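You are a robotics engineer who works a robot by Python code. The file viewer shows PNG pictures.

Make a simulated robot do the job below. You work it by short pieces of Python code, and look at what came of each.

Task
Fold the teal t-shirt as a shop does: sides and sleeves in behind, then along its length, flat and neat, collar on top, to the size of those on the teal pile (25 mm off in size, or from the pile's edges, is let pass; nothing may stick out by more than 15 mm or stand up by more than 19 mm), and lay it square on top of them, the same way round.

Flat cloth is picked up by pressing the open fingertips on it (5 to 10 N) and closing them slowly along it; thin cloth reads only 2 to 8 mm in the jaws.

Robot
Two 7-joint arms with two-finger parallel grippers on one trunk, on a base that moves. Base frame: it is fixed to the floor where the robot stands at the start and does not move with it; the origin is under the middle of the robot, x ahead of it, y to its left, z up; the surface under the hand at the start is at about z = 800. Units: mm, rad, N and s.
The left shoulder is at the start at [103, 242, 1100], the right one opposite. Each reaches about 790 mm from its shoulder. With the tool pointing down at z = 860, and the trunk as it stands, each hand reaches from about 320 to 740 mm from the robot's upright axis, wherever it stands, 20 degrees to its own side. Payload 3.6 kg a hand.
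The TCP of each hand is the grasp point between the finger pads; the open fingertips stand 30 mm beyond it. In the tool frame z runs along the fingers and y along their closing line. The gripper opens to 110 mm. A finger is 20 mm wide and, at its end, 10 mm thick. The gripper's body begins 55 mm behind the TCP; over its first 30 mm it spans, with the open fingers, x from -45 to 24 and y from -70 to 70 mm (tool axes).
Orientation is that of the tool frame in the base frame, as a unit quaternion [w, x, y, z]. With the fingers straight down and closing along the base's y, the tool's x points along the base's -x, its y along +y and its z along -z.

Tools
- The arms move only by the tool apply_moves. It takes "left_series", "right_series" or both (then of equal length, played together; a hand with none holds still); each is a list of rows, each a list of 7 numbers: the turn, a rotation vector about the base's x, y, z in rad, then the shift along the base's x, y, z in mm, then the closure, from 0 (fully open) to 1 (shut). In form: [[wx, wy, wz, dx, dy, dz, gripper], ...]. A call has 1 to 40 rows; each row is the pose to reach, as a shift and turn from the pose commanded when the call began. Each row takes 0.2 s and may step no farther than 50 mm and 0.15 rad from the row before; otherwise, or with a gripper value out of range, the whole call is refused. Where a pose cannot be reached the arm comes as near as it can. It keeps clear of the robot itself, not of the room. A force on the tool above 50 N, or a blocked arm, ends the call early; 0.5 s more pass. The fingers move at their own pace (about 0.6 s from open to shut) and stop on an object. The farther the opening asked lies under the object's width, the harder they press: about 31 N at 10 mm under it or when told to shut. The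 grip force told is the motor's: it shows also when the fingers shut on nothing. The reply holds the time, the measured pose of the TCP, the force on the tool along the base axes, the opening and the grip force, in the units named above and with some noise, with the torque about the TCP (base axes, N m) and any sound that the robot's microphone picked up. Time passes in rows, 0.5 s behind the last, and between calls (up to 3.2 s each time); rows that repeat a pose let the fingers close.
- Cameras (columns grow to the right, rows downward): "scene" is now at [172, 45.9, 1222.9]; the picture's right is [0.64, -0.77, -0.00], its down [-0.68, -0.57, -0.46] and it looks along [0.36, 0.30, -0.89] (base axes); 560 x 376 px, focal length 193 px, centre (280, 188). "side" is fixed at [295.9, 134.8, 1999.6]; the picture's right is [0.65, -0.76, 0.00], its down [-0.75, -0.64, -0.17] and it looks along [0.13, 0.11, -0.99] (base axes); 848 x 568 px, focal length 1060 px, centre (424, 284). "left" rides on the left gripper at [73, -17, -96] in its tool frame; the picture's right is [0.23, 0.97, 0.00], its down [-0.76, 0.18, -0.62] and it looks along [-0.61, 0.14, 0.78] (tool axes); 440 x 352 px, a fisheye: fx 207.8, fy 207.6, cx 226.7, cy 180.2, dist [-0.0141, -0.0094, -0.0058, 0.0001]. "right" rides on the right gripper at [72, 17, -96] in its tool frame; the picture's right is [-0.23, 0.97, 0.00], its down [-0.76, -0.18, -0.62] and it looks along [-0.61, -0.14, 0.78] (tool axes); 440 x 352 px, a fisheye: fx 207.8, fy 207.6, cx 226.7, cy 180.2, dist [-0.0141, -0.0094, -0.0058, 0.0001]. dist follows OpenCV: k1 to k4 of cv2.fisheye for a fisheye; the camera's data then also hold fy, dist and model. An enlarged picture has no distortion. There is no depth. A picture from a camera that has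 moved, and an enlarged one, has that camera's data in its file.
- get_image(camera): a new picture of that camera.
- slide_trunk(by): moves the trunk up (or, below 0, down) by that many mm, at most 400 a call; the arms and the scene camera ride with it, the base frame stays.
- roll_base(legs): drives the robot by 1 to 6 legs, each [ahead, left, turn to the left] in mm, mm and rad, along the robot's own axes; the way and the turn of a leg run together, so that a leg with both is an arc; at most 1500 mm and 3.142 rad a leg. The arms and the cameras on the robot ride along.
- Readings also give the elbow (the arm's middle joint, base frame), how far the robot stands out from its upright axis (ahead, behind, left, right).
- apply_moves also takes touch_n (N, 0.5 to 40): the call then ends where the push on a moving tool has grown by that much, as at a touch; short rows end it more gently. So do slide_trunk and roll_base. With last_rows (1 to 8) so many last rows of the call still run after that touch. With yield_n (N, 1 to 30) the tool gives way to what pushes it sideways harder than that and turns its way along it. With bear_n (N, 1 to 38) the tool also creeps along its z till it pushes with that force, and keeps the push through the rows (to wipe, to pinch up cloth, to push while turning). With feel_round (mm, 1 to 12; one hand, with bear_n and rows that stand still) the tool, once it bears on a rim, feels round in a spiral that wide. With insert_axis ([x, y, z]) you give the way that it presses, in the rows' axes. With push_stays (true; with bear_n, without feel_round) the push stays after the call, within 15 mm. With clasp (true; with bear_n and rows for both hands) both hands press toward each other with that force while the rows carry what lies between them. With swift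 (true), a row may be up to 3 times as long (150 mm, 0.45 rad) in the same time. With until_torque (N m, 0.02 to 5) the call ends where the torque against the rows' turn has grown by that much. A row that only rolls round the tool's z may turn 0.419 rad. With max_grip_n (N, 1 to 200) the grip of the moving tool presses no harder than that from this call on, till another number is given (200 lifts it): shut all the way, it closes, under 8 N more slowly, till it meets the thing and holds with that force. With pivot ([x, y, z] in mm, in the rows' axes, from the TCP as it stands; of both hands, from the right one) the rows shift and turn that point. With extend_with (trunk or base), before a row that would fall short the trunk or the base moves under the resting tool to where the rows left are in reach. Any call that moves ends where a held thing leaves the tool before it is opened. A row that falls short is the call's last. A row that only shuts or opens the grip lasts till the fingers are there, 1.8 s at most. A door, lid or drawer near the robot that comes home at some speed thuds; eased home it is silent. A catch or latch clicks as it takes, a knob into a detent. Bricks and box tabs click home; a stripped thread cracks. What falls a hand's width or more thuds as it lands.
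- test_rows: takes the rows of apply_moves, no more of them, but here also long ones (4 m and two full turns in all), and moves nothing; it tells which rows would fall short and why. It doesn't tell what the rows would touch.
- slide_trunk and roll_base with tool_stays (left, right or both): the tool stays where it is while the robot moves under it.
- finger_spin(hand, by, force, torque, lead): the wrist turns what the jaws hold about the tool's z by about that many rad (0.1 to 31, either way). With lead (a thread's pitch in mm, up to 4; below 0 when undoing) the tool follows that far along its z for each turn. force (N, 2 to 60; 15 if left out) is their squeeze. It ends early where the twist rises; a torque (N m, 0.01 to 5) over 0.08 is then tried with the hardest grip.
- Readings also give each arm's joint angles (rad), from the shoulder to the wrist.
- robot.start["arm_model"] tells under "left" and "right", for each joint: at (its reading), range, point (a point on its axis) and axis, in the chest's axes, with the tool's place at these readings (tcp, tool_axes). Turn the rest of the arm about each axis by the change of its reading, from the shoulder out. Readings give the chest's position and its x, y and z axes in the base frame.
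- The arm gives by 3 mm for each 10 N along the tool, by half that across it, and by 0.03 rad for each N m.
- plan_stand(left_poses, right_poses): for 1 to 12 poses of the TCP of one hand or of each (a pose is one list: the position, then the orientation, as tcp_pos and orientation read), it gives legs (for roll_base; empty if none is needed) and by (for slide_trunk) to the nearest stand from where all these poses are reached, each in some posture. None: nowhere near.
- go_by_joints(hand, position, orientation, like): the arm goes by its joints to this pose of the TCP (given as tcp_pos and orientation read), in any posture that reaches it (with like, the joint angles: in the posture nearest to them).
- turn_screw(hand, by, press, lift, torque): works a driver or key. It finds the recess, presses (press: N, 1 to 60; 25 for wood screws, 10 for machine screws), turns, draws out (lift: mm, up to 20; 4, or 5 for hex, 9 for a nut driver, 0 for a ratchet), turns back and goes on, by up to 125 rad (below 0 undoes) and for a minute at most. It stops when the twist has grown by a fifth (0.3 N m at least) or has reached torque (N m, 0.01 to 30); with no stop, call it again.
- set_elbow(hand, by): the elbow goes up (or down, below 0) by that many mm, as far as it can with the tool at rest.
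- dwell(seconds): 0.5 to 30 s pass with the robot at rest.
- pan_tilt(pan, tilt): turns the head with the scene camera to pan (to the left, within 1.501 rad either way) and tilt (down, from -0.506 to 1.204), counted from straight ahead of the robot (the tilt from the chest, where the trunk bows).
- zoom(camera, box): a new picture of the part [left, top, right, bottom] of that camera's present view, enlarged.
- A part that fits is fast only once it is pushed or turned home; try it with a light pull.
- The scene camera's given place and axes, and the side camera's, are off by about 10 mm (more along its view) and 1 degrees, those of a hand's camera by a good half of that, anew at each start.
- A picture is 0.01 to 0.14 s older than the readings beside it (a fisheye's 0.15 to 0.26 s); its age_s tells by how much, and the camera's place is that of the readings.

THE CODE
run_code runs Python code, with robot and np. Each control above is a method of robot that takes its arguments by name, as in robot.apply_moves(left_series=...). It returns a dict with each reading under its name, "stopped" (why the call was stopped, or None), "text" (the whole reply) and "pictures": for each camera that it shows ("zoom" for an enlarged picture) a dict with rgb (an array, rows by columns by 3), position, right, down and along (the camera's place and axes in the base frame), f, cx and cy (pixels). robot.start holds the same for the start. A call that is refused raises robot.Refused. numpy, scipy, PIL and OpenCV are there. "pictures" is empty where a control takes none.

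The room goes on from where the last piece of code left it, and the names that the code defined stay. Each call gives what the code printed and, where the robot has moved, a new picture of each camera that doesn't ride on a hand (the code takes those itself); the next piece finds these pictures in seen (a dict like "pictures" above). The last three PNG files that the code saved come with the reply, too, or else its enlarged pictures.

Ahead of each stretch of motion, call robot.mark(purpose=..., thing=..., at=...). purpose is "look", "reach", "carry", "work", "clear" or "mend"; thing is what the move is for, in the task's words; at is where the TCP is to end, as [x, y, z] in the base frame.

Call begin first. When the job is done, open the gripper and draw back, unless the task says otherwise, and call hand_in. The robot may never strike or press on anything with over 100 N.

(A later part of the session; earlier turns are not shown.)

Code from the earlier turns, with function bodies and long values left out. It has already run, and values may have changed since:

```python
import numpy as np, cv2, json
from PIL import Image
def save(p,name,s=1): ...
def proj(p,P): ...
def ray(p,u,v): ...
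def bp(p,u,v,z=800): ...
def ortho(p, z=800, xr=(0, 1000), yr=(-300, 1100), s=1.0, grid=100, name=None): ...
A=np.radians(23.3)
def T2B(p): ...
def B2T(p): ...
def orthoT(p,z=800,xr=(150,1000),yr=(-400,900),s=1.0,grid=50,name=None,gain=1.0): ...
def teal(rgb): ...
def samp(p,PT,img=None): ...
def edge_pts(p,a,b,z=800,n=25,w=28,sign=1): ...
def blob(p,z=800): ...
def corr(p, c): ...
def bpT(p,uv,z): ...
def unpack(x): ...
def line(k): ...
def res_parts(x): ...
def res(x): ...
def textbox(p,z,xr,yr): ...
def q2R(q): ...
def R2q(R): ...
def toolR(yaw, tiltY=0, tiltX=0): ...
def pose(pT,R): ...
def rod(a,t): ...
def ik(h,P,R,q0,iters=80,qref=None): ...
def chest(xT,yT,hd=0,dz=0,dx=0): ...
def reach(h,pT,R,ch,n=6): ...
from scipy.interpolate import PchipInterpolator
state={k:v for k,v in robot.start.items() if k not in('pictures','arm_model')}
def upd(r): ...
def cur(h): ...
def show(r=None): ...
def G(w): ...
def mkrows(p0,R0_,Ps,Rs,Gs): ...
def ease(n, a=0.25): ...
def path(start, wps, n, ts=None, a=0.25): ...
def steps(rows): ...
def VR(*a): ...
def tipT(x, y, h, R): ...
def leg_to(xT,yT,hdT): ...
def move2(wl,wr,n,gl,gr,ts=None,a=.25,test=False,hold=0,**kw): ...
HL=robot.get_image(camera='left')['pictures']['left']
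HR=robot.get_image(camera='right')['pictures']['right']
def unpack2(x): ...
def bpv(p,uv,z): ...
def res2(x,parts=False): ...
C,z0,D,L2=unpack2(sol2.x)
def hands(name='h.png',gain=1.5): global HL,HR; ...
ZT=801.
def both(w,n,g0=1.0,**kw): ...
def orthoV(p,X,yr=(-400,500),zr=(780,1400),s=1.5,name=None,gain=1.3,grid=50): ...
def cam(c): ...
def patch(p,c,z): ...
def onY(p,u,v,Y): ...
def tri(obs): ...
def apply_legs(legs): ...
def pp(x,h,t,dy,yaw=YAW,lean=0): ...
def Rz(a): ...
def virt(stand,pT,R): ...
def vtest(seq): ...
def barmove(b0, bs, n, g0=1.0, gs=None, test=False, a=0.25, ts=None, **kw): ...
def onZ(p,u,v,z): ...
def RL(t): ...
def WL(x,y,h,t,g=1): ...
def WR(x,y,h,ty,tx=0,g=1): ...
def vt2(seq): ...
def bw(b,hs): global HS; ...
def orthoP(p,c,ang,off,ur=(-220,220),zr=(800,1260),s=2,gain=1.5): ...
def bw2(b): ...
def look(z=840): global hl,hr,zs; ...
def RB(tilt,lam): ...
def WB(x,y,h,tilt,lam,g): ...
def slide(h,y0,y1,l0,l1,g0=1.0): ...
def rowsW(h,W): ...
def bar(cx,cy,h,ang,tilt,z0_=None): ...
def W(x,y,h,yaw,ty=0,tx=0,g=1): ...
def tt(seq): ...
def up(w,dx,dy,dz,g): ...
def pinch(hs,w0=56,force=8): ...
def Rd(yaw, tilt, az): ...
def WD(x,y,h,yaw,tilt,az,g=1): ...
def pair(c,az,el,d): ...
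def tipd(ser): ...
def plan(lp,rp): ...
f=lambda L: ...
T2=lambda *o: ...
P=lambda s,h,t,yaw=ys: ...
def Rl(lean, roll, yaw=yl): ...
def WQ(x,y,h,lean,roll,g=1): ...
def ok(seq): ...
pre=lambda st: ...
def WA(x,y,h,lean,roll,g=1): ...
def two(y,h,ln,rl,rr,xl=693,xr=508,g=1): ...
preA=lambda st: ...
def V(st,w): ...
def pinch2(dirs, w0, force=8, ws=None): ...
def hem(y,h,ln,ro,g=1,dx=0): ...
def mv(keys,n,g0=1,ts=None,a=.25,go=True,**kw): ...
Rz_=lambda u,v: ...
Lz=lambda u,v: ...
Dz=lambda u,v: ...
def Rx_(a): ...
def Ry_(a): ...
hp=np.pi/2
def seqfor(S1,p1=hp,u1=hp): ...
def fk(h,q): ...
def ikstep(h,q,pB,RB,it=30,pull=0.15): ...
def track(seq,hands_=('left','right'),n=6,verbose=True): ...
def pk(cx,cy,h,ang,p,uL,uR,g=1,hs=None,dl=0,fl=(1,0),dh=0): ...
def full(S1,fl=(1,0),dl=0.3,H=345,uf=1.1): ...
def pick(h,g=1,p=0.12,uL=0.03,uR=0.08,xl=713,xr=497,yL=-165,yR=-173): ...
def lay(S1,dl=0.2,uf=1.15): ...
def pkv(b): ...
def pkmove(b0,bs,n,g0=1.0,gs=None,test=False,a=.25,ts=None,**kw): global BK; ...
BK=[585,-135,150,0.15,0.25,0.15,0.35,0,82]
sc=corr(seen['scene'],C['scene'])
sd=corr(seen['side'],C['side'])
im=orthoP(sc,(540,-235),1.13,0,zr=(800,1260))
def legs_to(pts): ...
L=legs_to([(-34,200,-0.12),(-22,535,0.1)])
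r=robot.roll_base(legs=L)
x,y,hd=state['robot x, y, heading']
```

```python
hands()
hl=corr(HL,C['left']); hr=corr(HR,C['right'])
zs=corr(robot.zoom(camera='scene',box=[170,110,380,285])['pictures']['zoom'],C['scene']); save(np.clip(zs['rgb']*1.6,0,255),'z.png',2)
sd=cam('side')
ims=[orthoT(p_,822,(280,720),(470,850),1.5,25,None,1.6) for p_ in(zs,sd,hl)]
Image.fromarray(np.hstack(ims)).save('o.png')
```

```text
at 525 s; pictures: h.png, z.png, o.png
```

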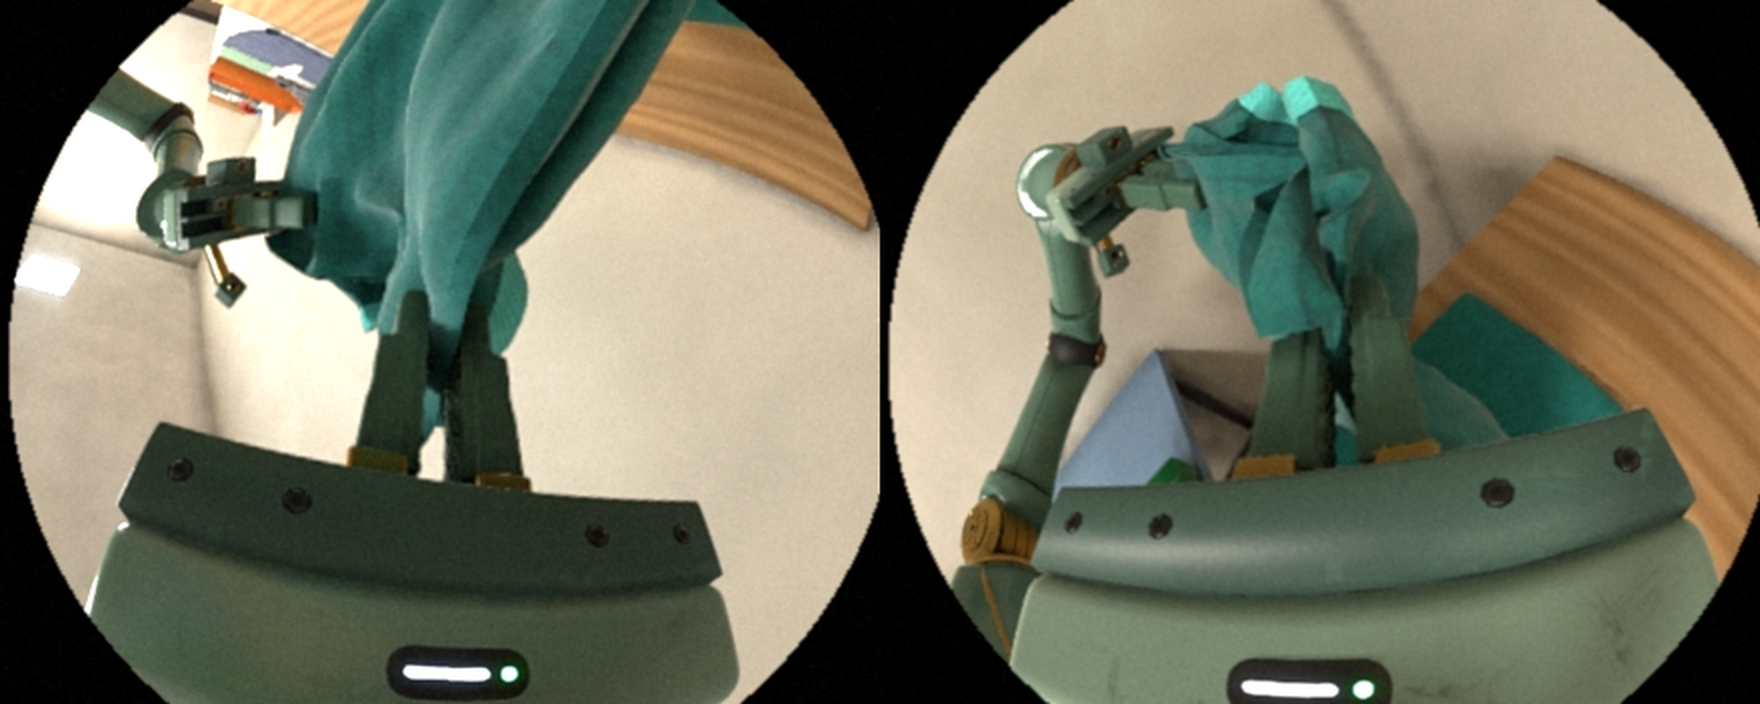

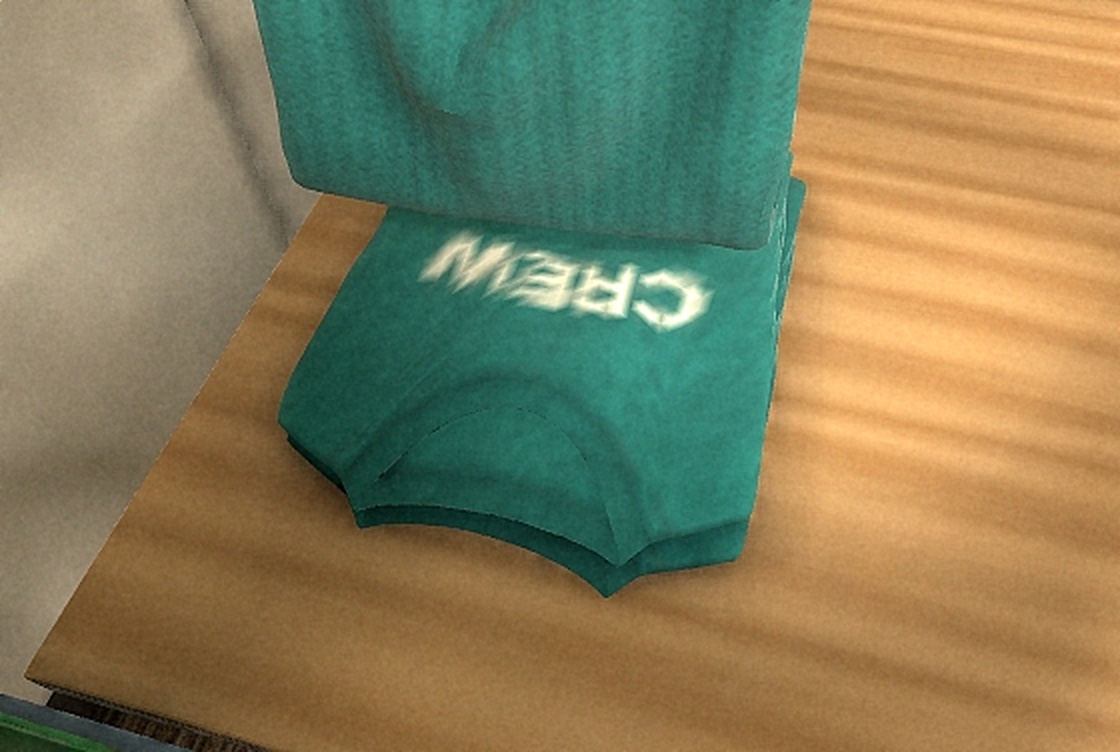

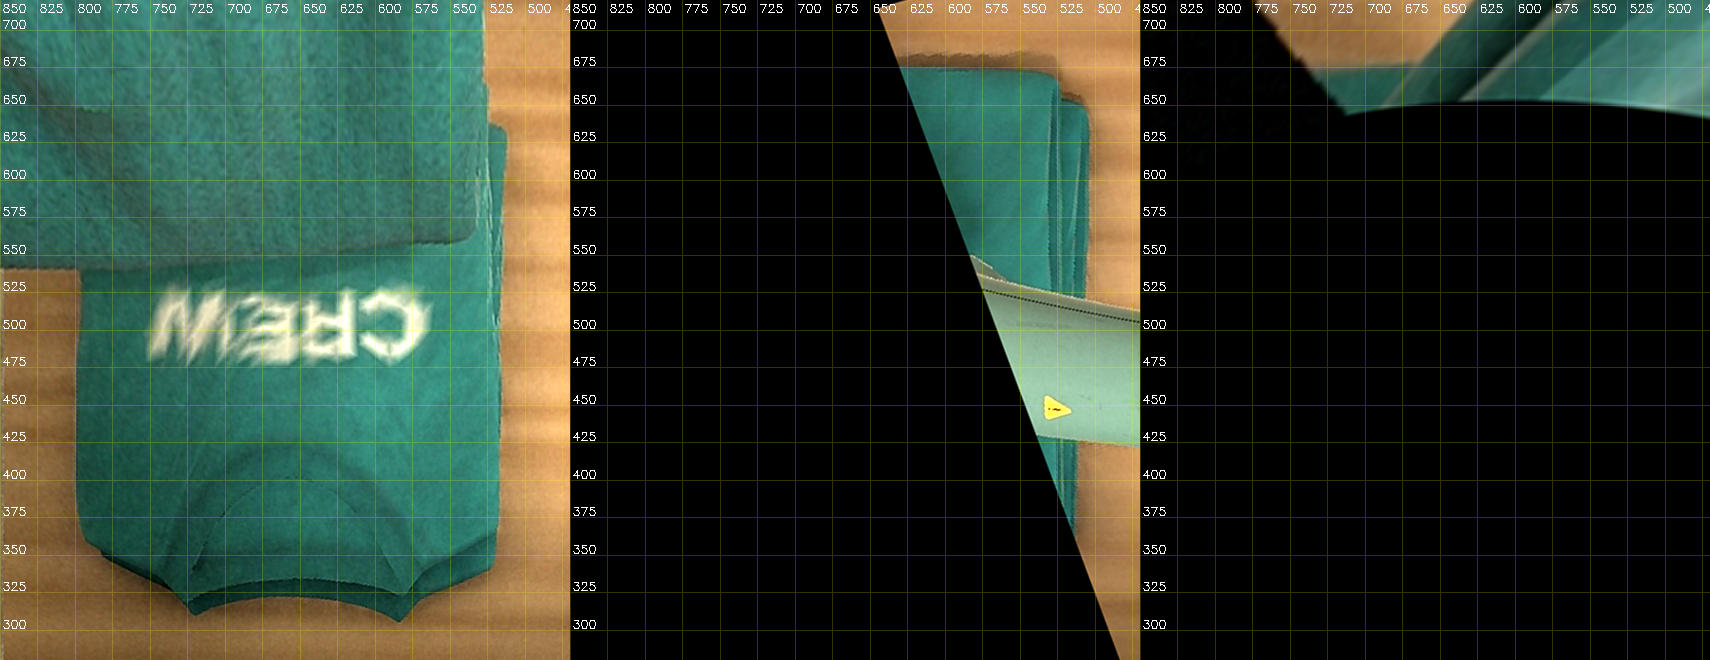

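```python
def tips():
    return [B2T(cur(h)[0]+30*cur(h)[1][:,2]) for h in('left','right')]
tl,tr=tips(); c=(tl+tr)/2; an=np.arctan2(*(tl-tr)[[1,0]]); print(tl,tr,an)
BK=[c[0],c[1],c[2]-ZT,an,1.15,1.0,1.05,0.15,82]
b1=[680,654,300,hp,1.7,1.15,1.15,0.15,82]
LAY=[[672,654,268,hp,1.8,1.2,1.2,0.15,82],[545,654,160,hp,2.15,1.5,1.5,0.12,82],[432,654,72,hp,2.7,1.95,1.95,0.03,82]]
x,y,hd=state['robot x, y, heading']; SN=(*B2T([x,y,0])[:2],hd-A)
print(ok([(SN,*pkv(b)) for b in [b1]+LAY+[[397,654,45,hp,2.95,2.15,2.15,0,82],[397,654,55,hp,2.95,2.15,2.15,0,160]]]))
r=pkmove(BK,[b1],13)
hands()
zs=corr(robot.zoom(camera='scene',box=[170,40,380,260])['pictures']['zoom'],C['scene']); save(np.clip(zs['rgb']*1.6,0,255),'z.png',1.5)
```

```text
[ 522.43118215  752.61838251 1156.11589253] [ 522.21956683  588.74990272 1155.58172271] 1.5695049545582953
OK
left max step (np.float64(16.1), np.float64(0.051))
right max step (np.float64(16.0), np.float64(0.051))
every row is in reach [164, 164, 164, 164, 164]
stopped: None
left T [ 667.6  762.9 1103.8] z-axis [ 0.42 -0.9  -0.08] y-axis [0.9  0.4  0.18] F(T) [ 0.5  0.1 -0.3] w 8.2 gf 24.1 q [1.44, 0.5, -0.63, 1.02, -1.41, 1.32, 1.52]
right T [ 667.   544.8 1103.1] z-axis [ 0.43  0.9  -0.08] y-axis [ 0.9  -0.41  0.18] F(T) [-0.8  0.4  0. ] w 7.4 gf 24.4 q [1.57, 0.59, -1.14, 1.45, -1.31, 0.48, -0.9]
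base [-227.2, 479.8, 0.502] chest [-155.9, 518.0, 1106.2] t 528.2
at 529 s; pictures: scene, side, h.png, z.png
```

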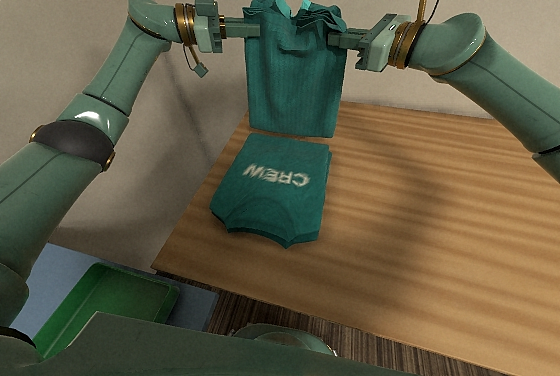

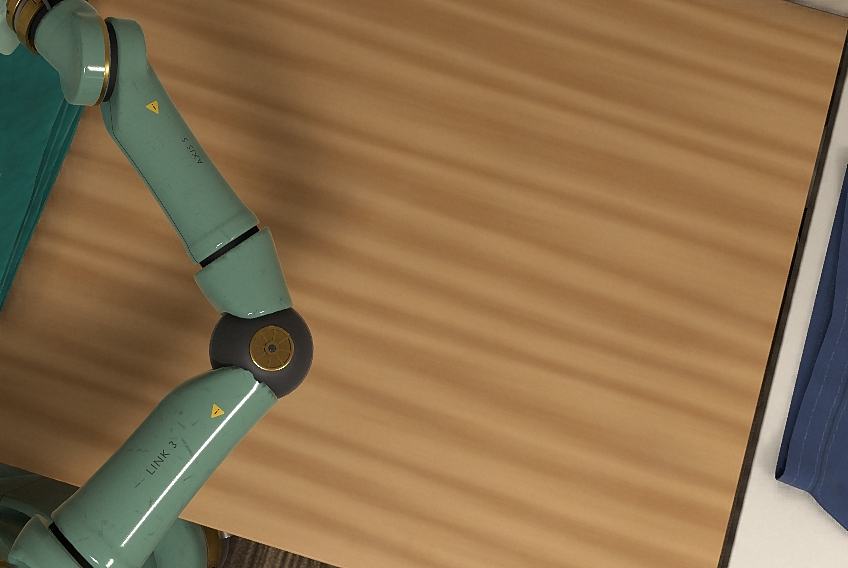

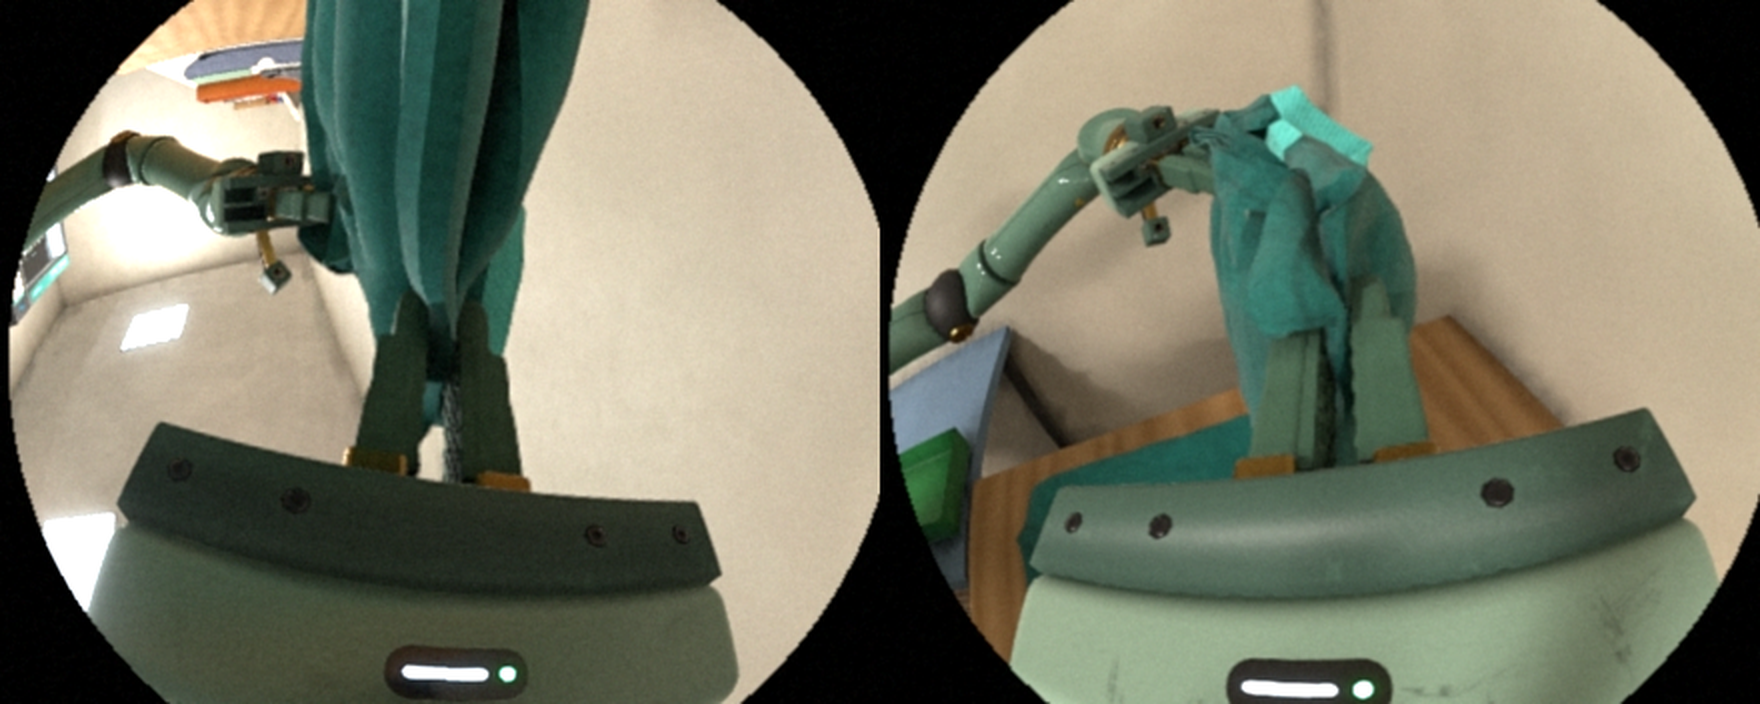

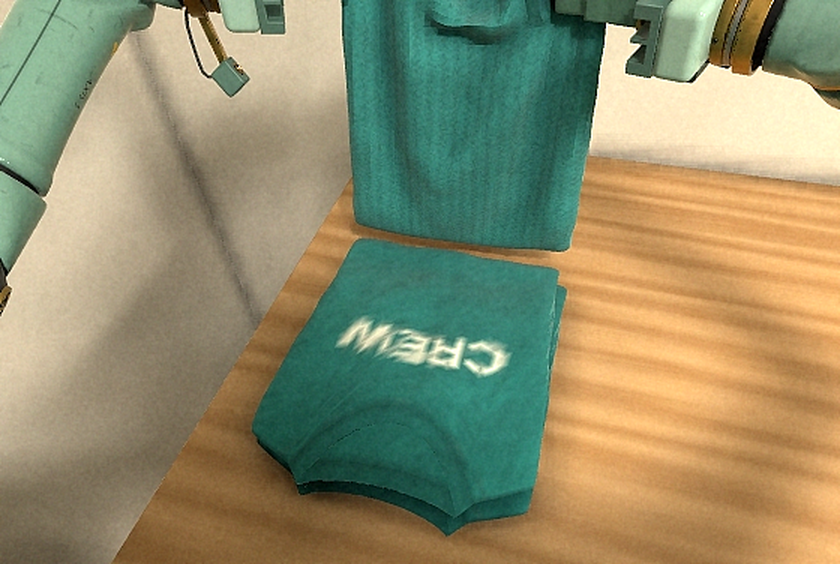

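```python
a_=orthoV(zs,676,(470,850),(790,1130),2,None,1.6,25); b_=orthoT(zs,824,(380,720),(470,850),2,25,None,1.6)
Image.fromarray(np.hstack([a_,b_])).save('o.png')
```

```text
at 529 s; pictures: o.png
```

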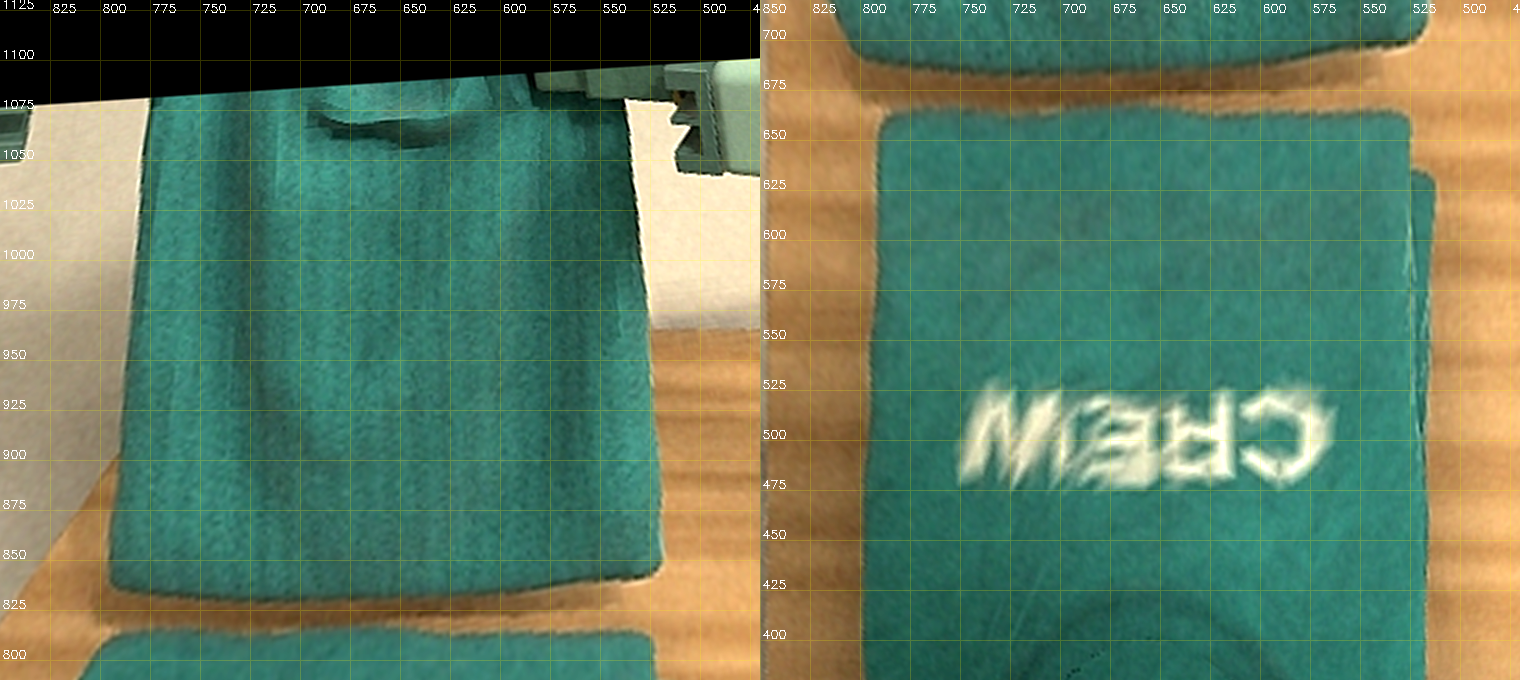

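```python
LAY=[[668,654,272,hp,1.8,1.2,1.2,0.15,82],[548,654,160,hp,2.15,1.5,1.5,0.12,82],[442,654,74,hp,2.7,1.95,1.95,0.03,82]]
r=pkmove(BK,LAY,26,a=0.2)
def look2(z=836):
    global hl,hr,zs,sd
    hands()
    hl=corr(HL,C['left']); hr=corr(HR,C['right'])
    zs=corr(robot.zoom(camera='scene',box=[170,100,380,275])['pictures']['zoom'],C['scene']); save(np.clip(zs['rgb']*1.6,0,255),'z.png',1.6)
    sd=cam('side')
    Image.fromarray(np.hstack([orthoT(zs,z,(280,740),(470,850),2,25,None,1.6),orthoT(sd,z,(280,740),(470,660),2,25,None,1.6)])).save('o.png')
look2()
```

```text
left max step (np.float64(16.3), np.float64(0.077))
right max step (np.float64(16.3), np.float64(0.077))
every row is in reach [164, 164, 164, 164, 164, 164, 164, 164, 164]
stopped: None
left T [445.3 763.7 885.3] z-axis [-0.14 -0.93 -0.35] y-axis [ 0.41 -0.37  0.83] F(T) [1.1 0.1 0.3] w 7.8 gf 24.1 q [0.9, 0.83, -0.69, 1.56, -1.46, 1.71, 0.11]
right T [446.1 543.7 885.6] z-axis [-0.13  0.93 -0.35] y-axis [0.41 0.37 0.83] F(T) [-0.2  1.1  0.6] w 7.0 gf 23.9 q [1.04, 0.74, -1.08, 1.88, -1.4, 0.89, -2.36]
base [-227.2, 479.8, 0.502] chest [-156.1, 517.7, 1106.4] t 534.3
at 535 s; pictures: scene, side, h.png, z.png, o.png
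```

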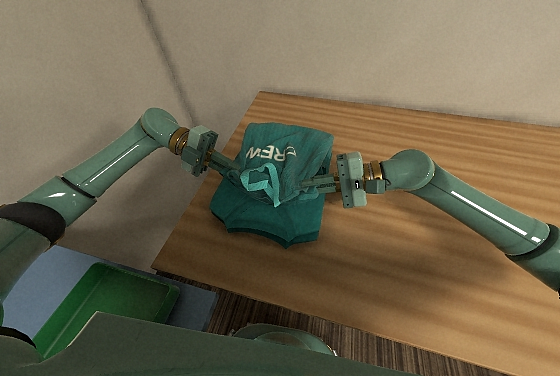

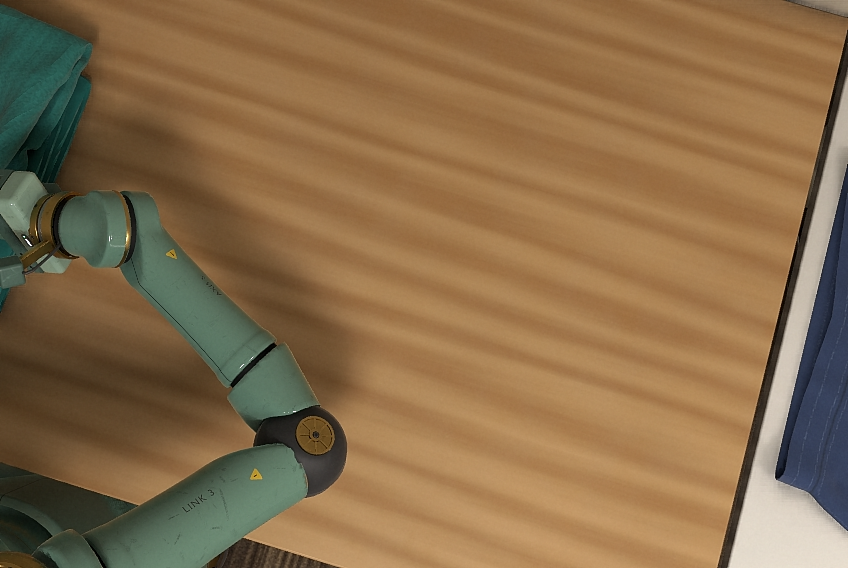

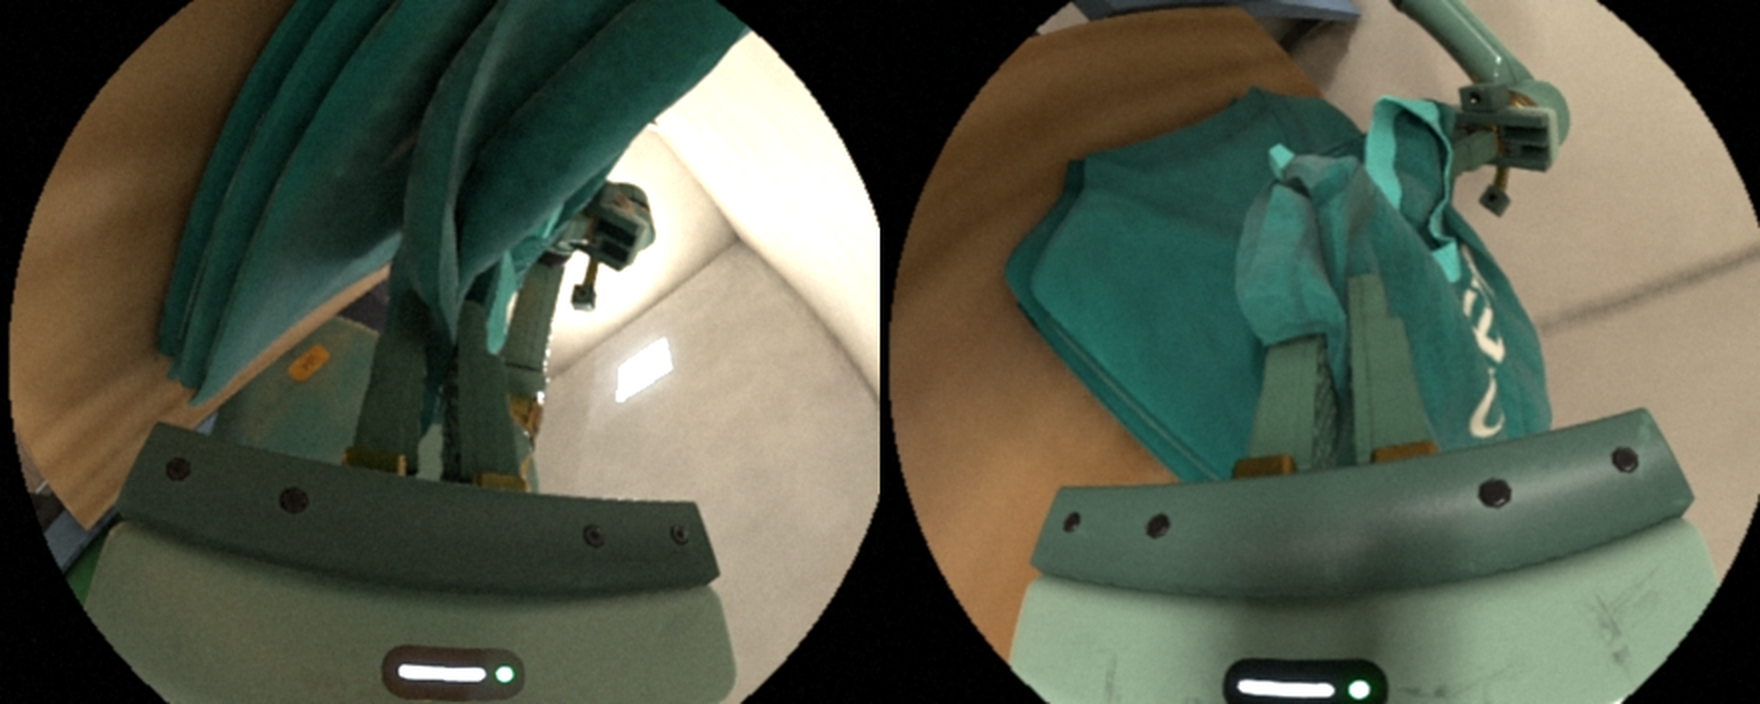

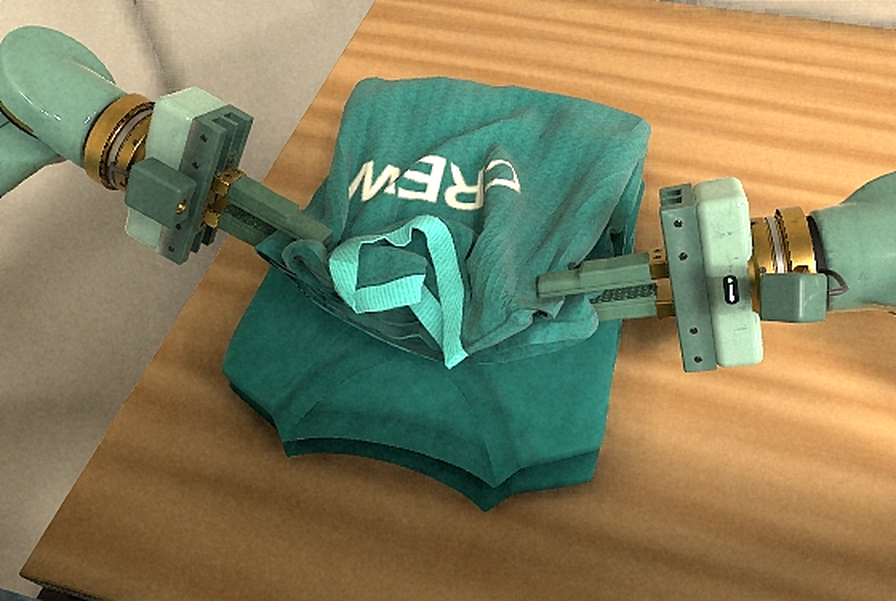

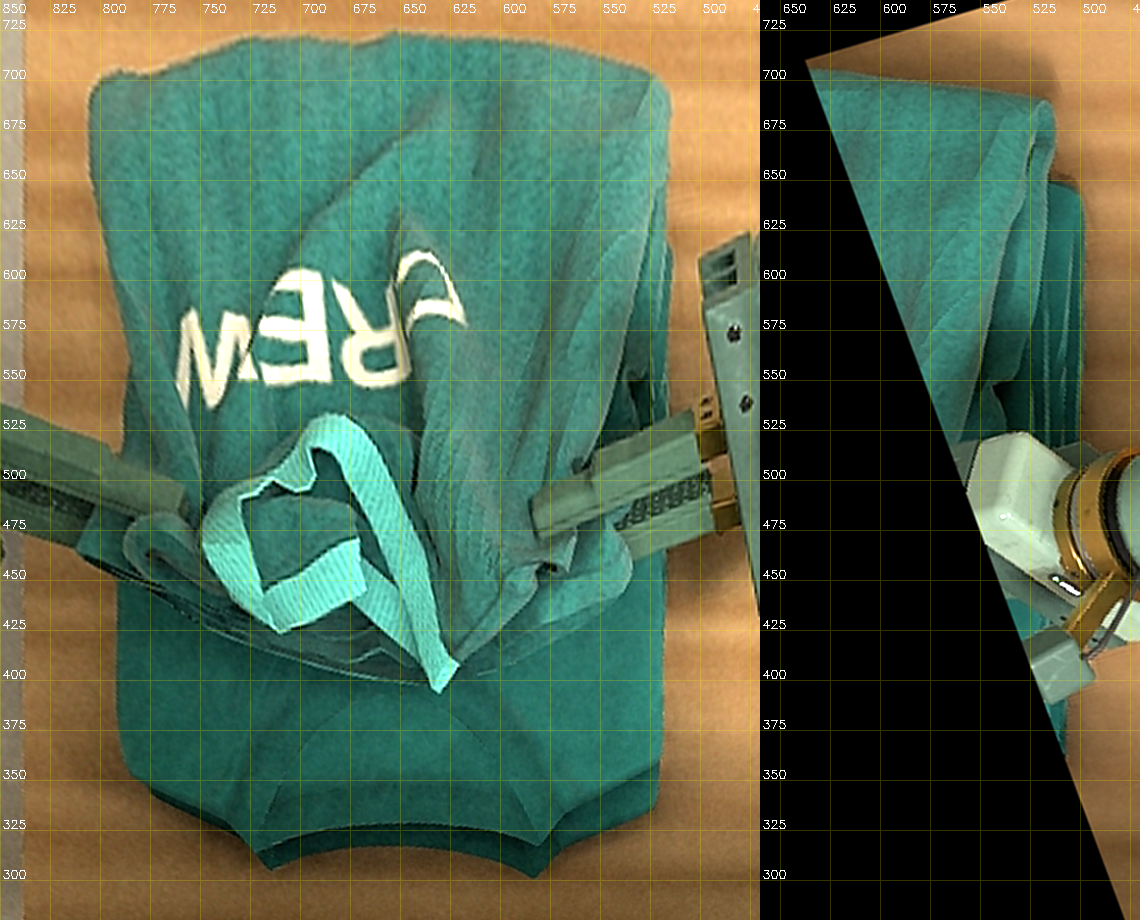

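```python
robot.mark(purpose='work',thing='teal t-shirt: spread the shoulders flat',at=[float(v) for v in T2B([425,785,875])])
b=[428,654,64,hp,2.8,2.0,2.0,0.02,108]
r=pkmove(BK,[b],12,a=0.1,touch_n=3)
print(tips())
look2()
```

```text
left max step (np.float64(2.7), np.float64(0.01))
right max step (np.float64(2.7), np.float64(0.01))
every row is in reach [167, 181, 195, 209]
stopped: stopped in row 11 (right hand): the force on the tool changed by as much as was asked; the commanded pose now lies on the row's line, as far along as the tool got
left T [434.9 782.4 879.1] z-axis [-0.13 -0.92 -0.38] y-axis [ 0.33 -0.4   0.85] F(T) [ 0.4 -2.4  0.2] w 7.8 gf 23.7 q [0.87, 0.89, -0.68, 1.58, -1.47, 1.71, 0.01]
right T [434.4 525.8 878.8] z-axis [-0.13  0.91 -0.38] y-axis [0.33 0.4  0.85] F(T) [-0.3  3.5  0.5] w 7.0 gf 23.6 q [1.03, 0.81, -1.09, 1.94, -1.43, 0.89, -2.42]
base [-227.2, 479.8, 0.502] chest [-156.3, 517.8, 1106.4] t 538.2
[array([431.17818408, 754.91775492, 867.5971015 ]), array([430.63901044, 553.28402208, 867.26734015])]
at 538 s; pictures: scene, side, h.png, z.png, o.png
```

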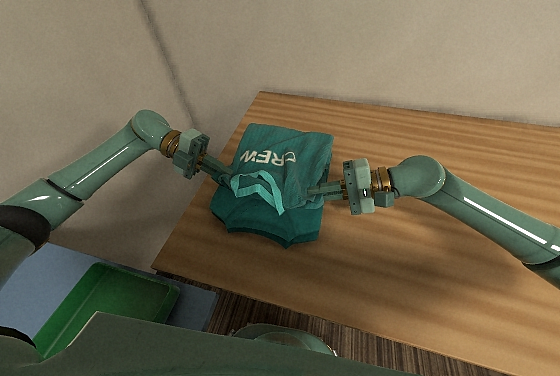

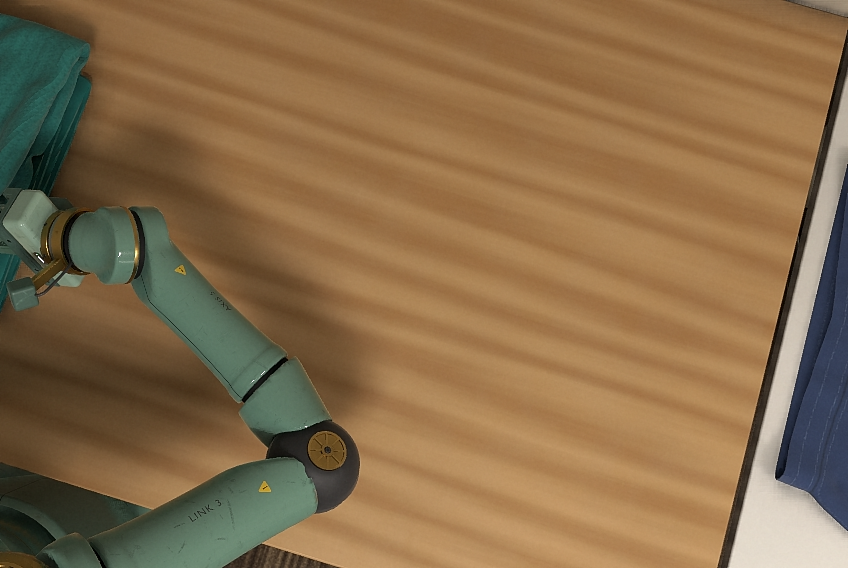

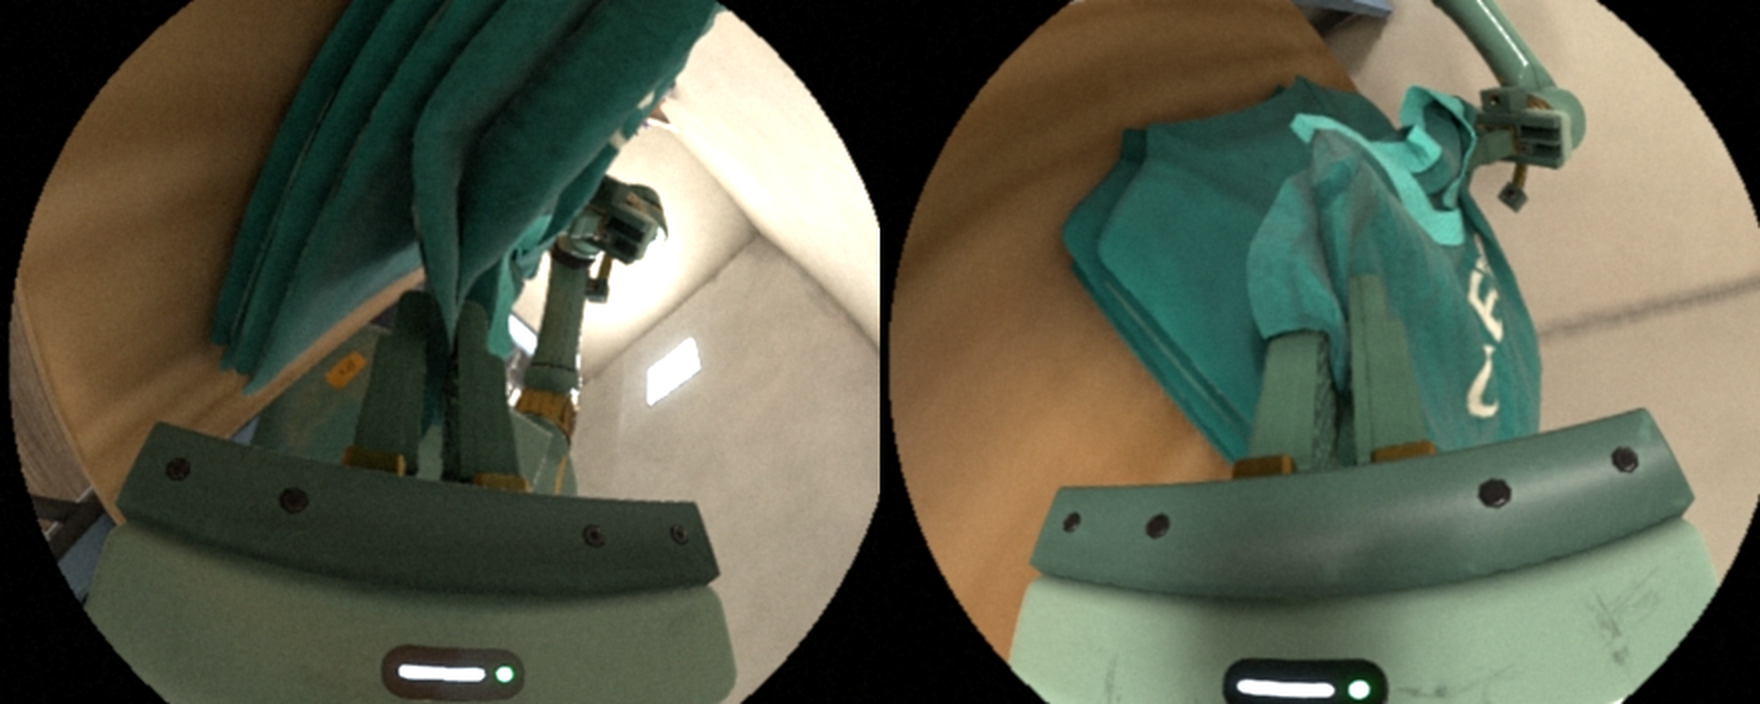

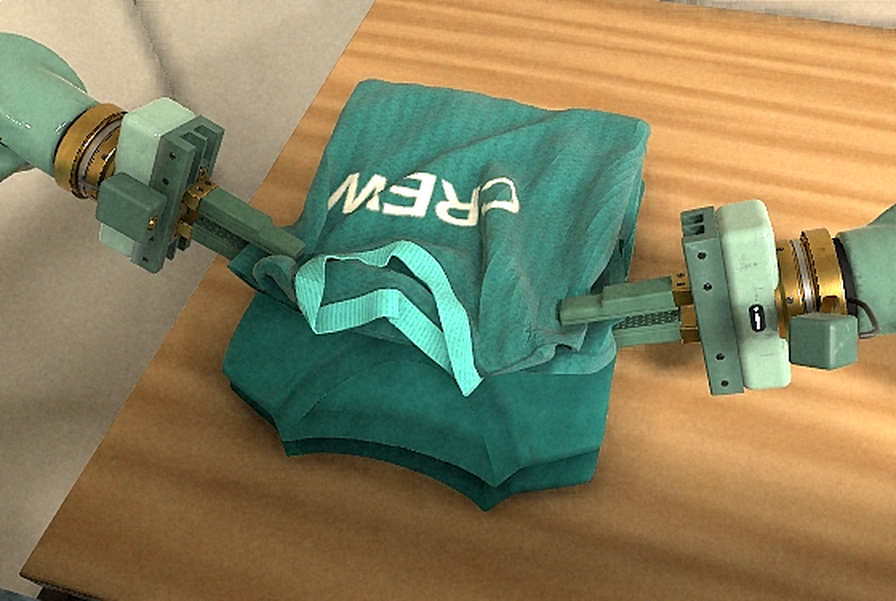

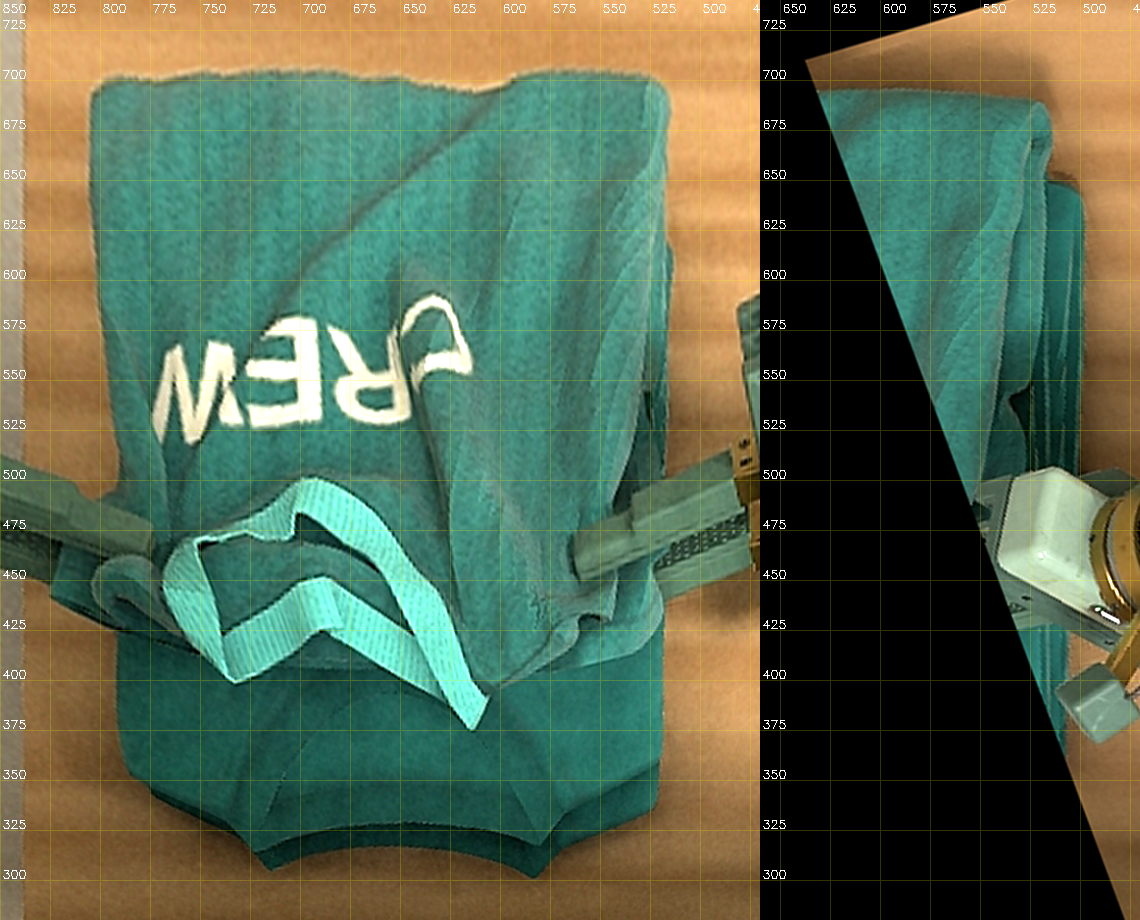

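```python
robot.mark(purpose='carry',thing='folded teal t-shirt onto the pile',at=[float(v) for v in T2B([404,778,861])])
BK=[431,654,66.4,hp,2.778,1.99,1.99,0.022,101]
r=pkmove(BK,[[404,654,45,hp,3.05,2.15,2.15,0.0,100]],8,a=0.25)
print(tips())
look2()
```

```text
left max step (np.float64(5.2), np.float64(0.048))
right max step (np.float64(5.2), np.float64(0.048))
every row is in reach [202, 201, 200]
stopped: None
left T [407.3 779.  862.5] z-axis [-0.05 -0.83 -0.55] y-axis [ 0.07 -0.55  0.83] F(T) [ 0.6 -2.3  0.5] w 7.8 gf 24.3 q [0.77, 1.0, -0.66, 1.82, -1.57, 1.53, -0.05]
right T [406.5 529.1 863.1] z-axis [-0.05  0.83 -0.55] y-axis [0.07 0.55 0.83] F(T) [0.8 3.4 1.3] w 7.4 gf 23.9 q [1.11, 0.84, -1.23, 2.12, -1.82, 0.84, -2.24]
base [-227.2, 479.8, 0.502] chest [-156.0, 517.9, 1106.4] t 540.3
[array([405.8453095 , 754.007999  , 846.03146664]), array([405.06842147, 554.06940902, 846.60922555])]
at 541 s; pictures: scene, side, h.png, z.png, o.png
```

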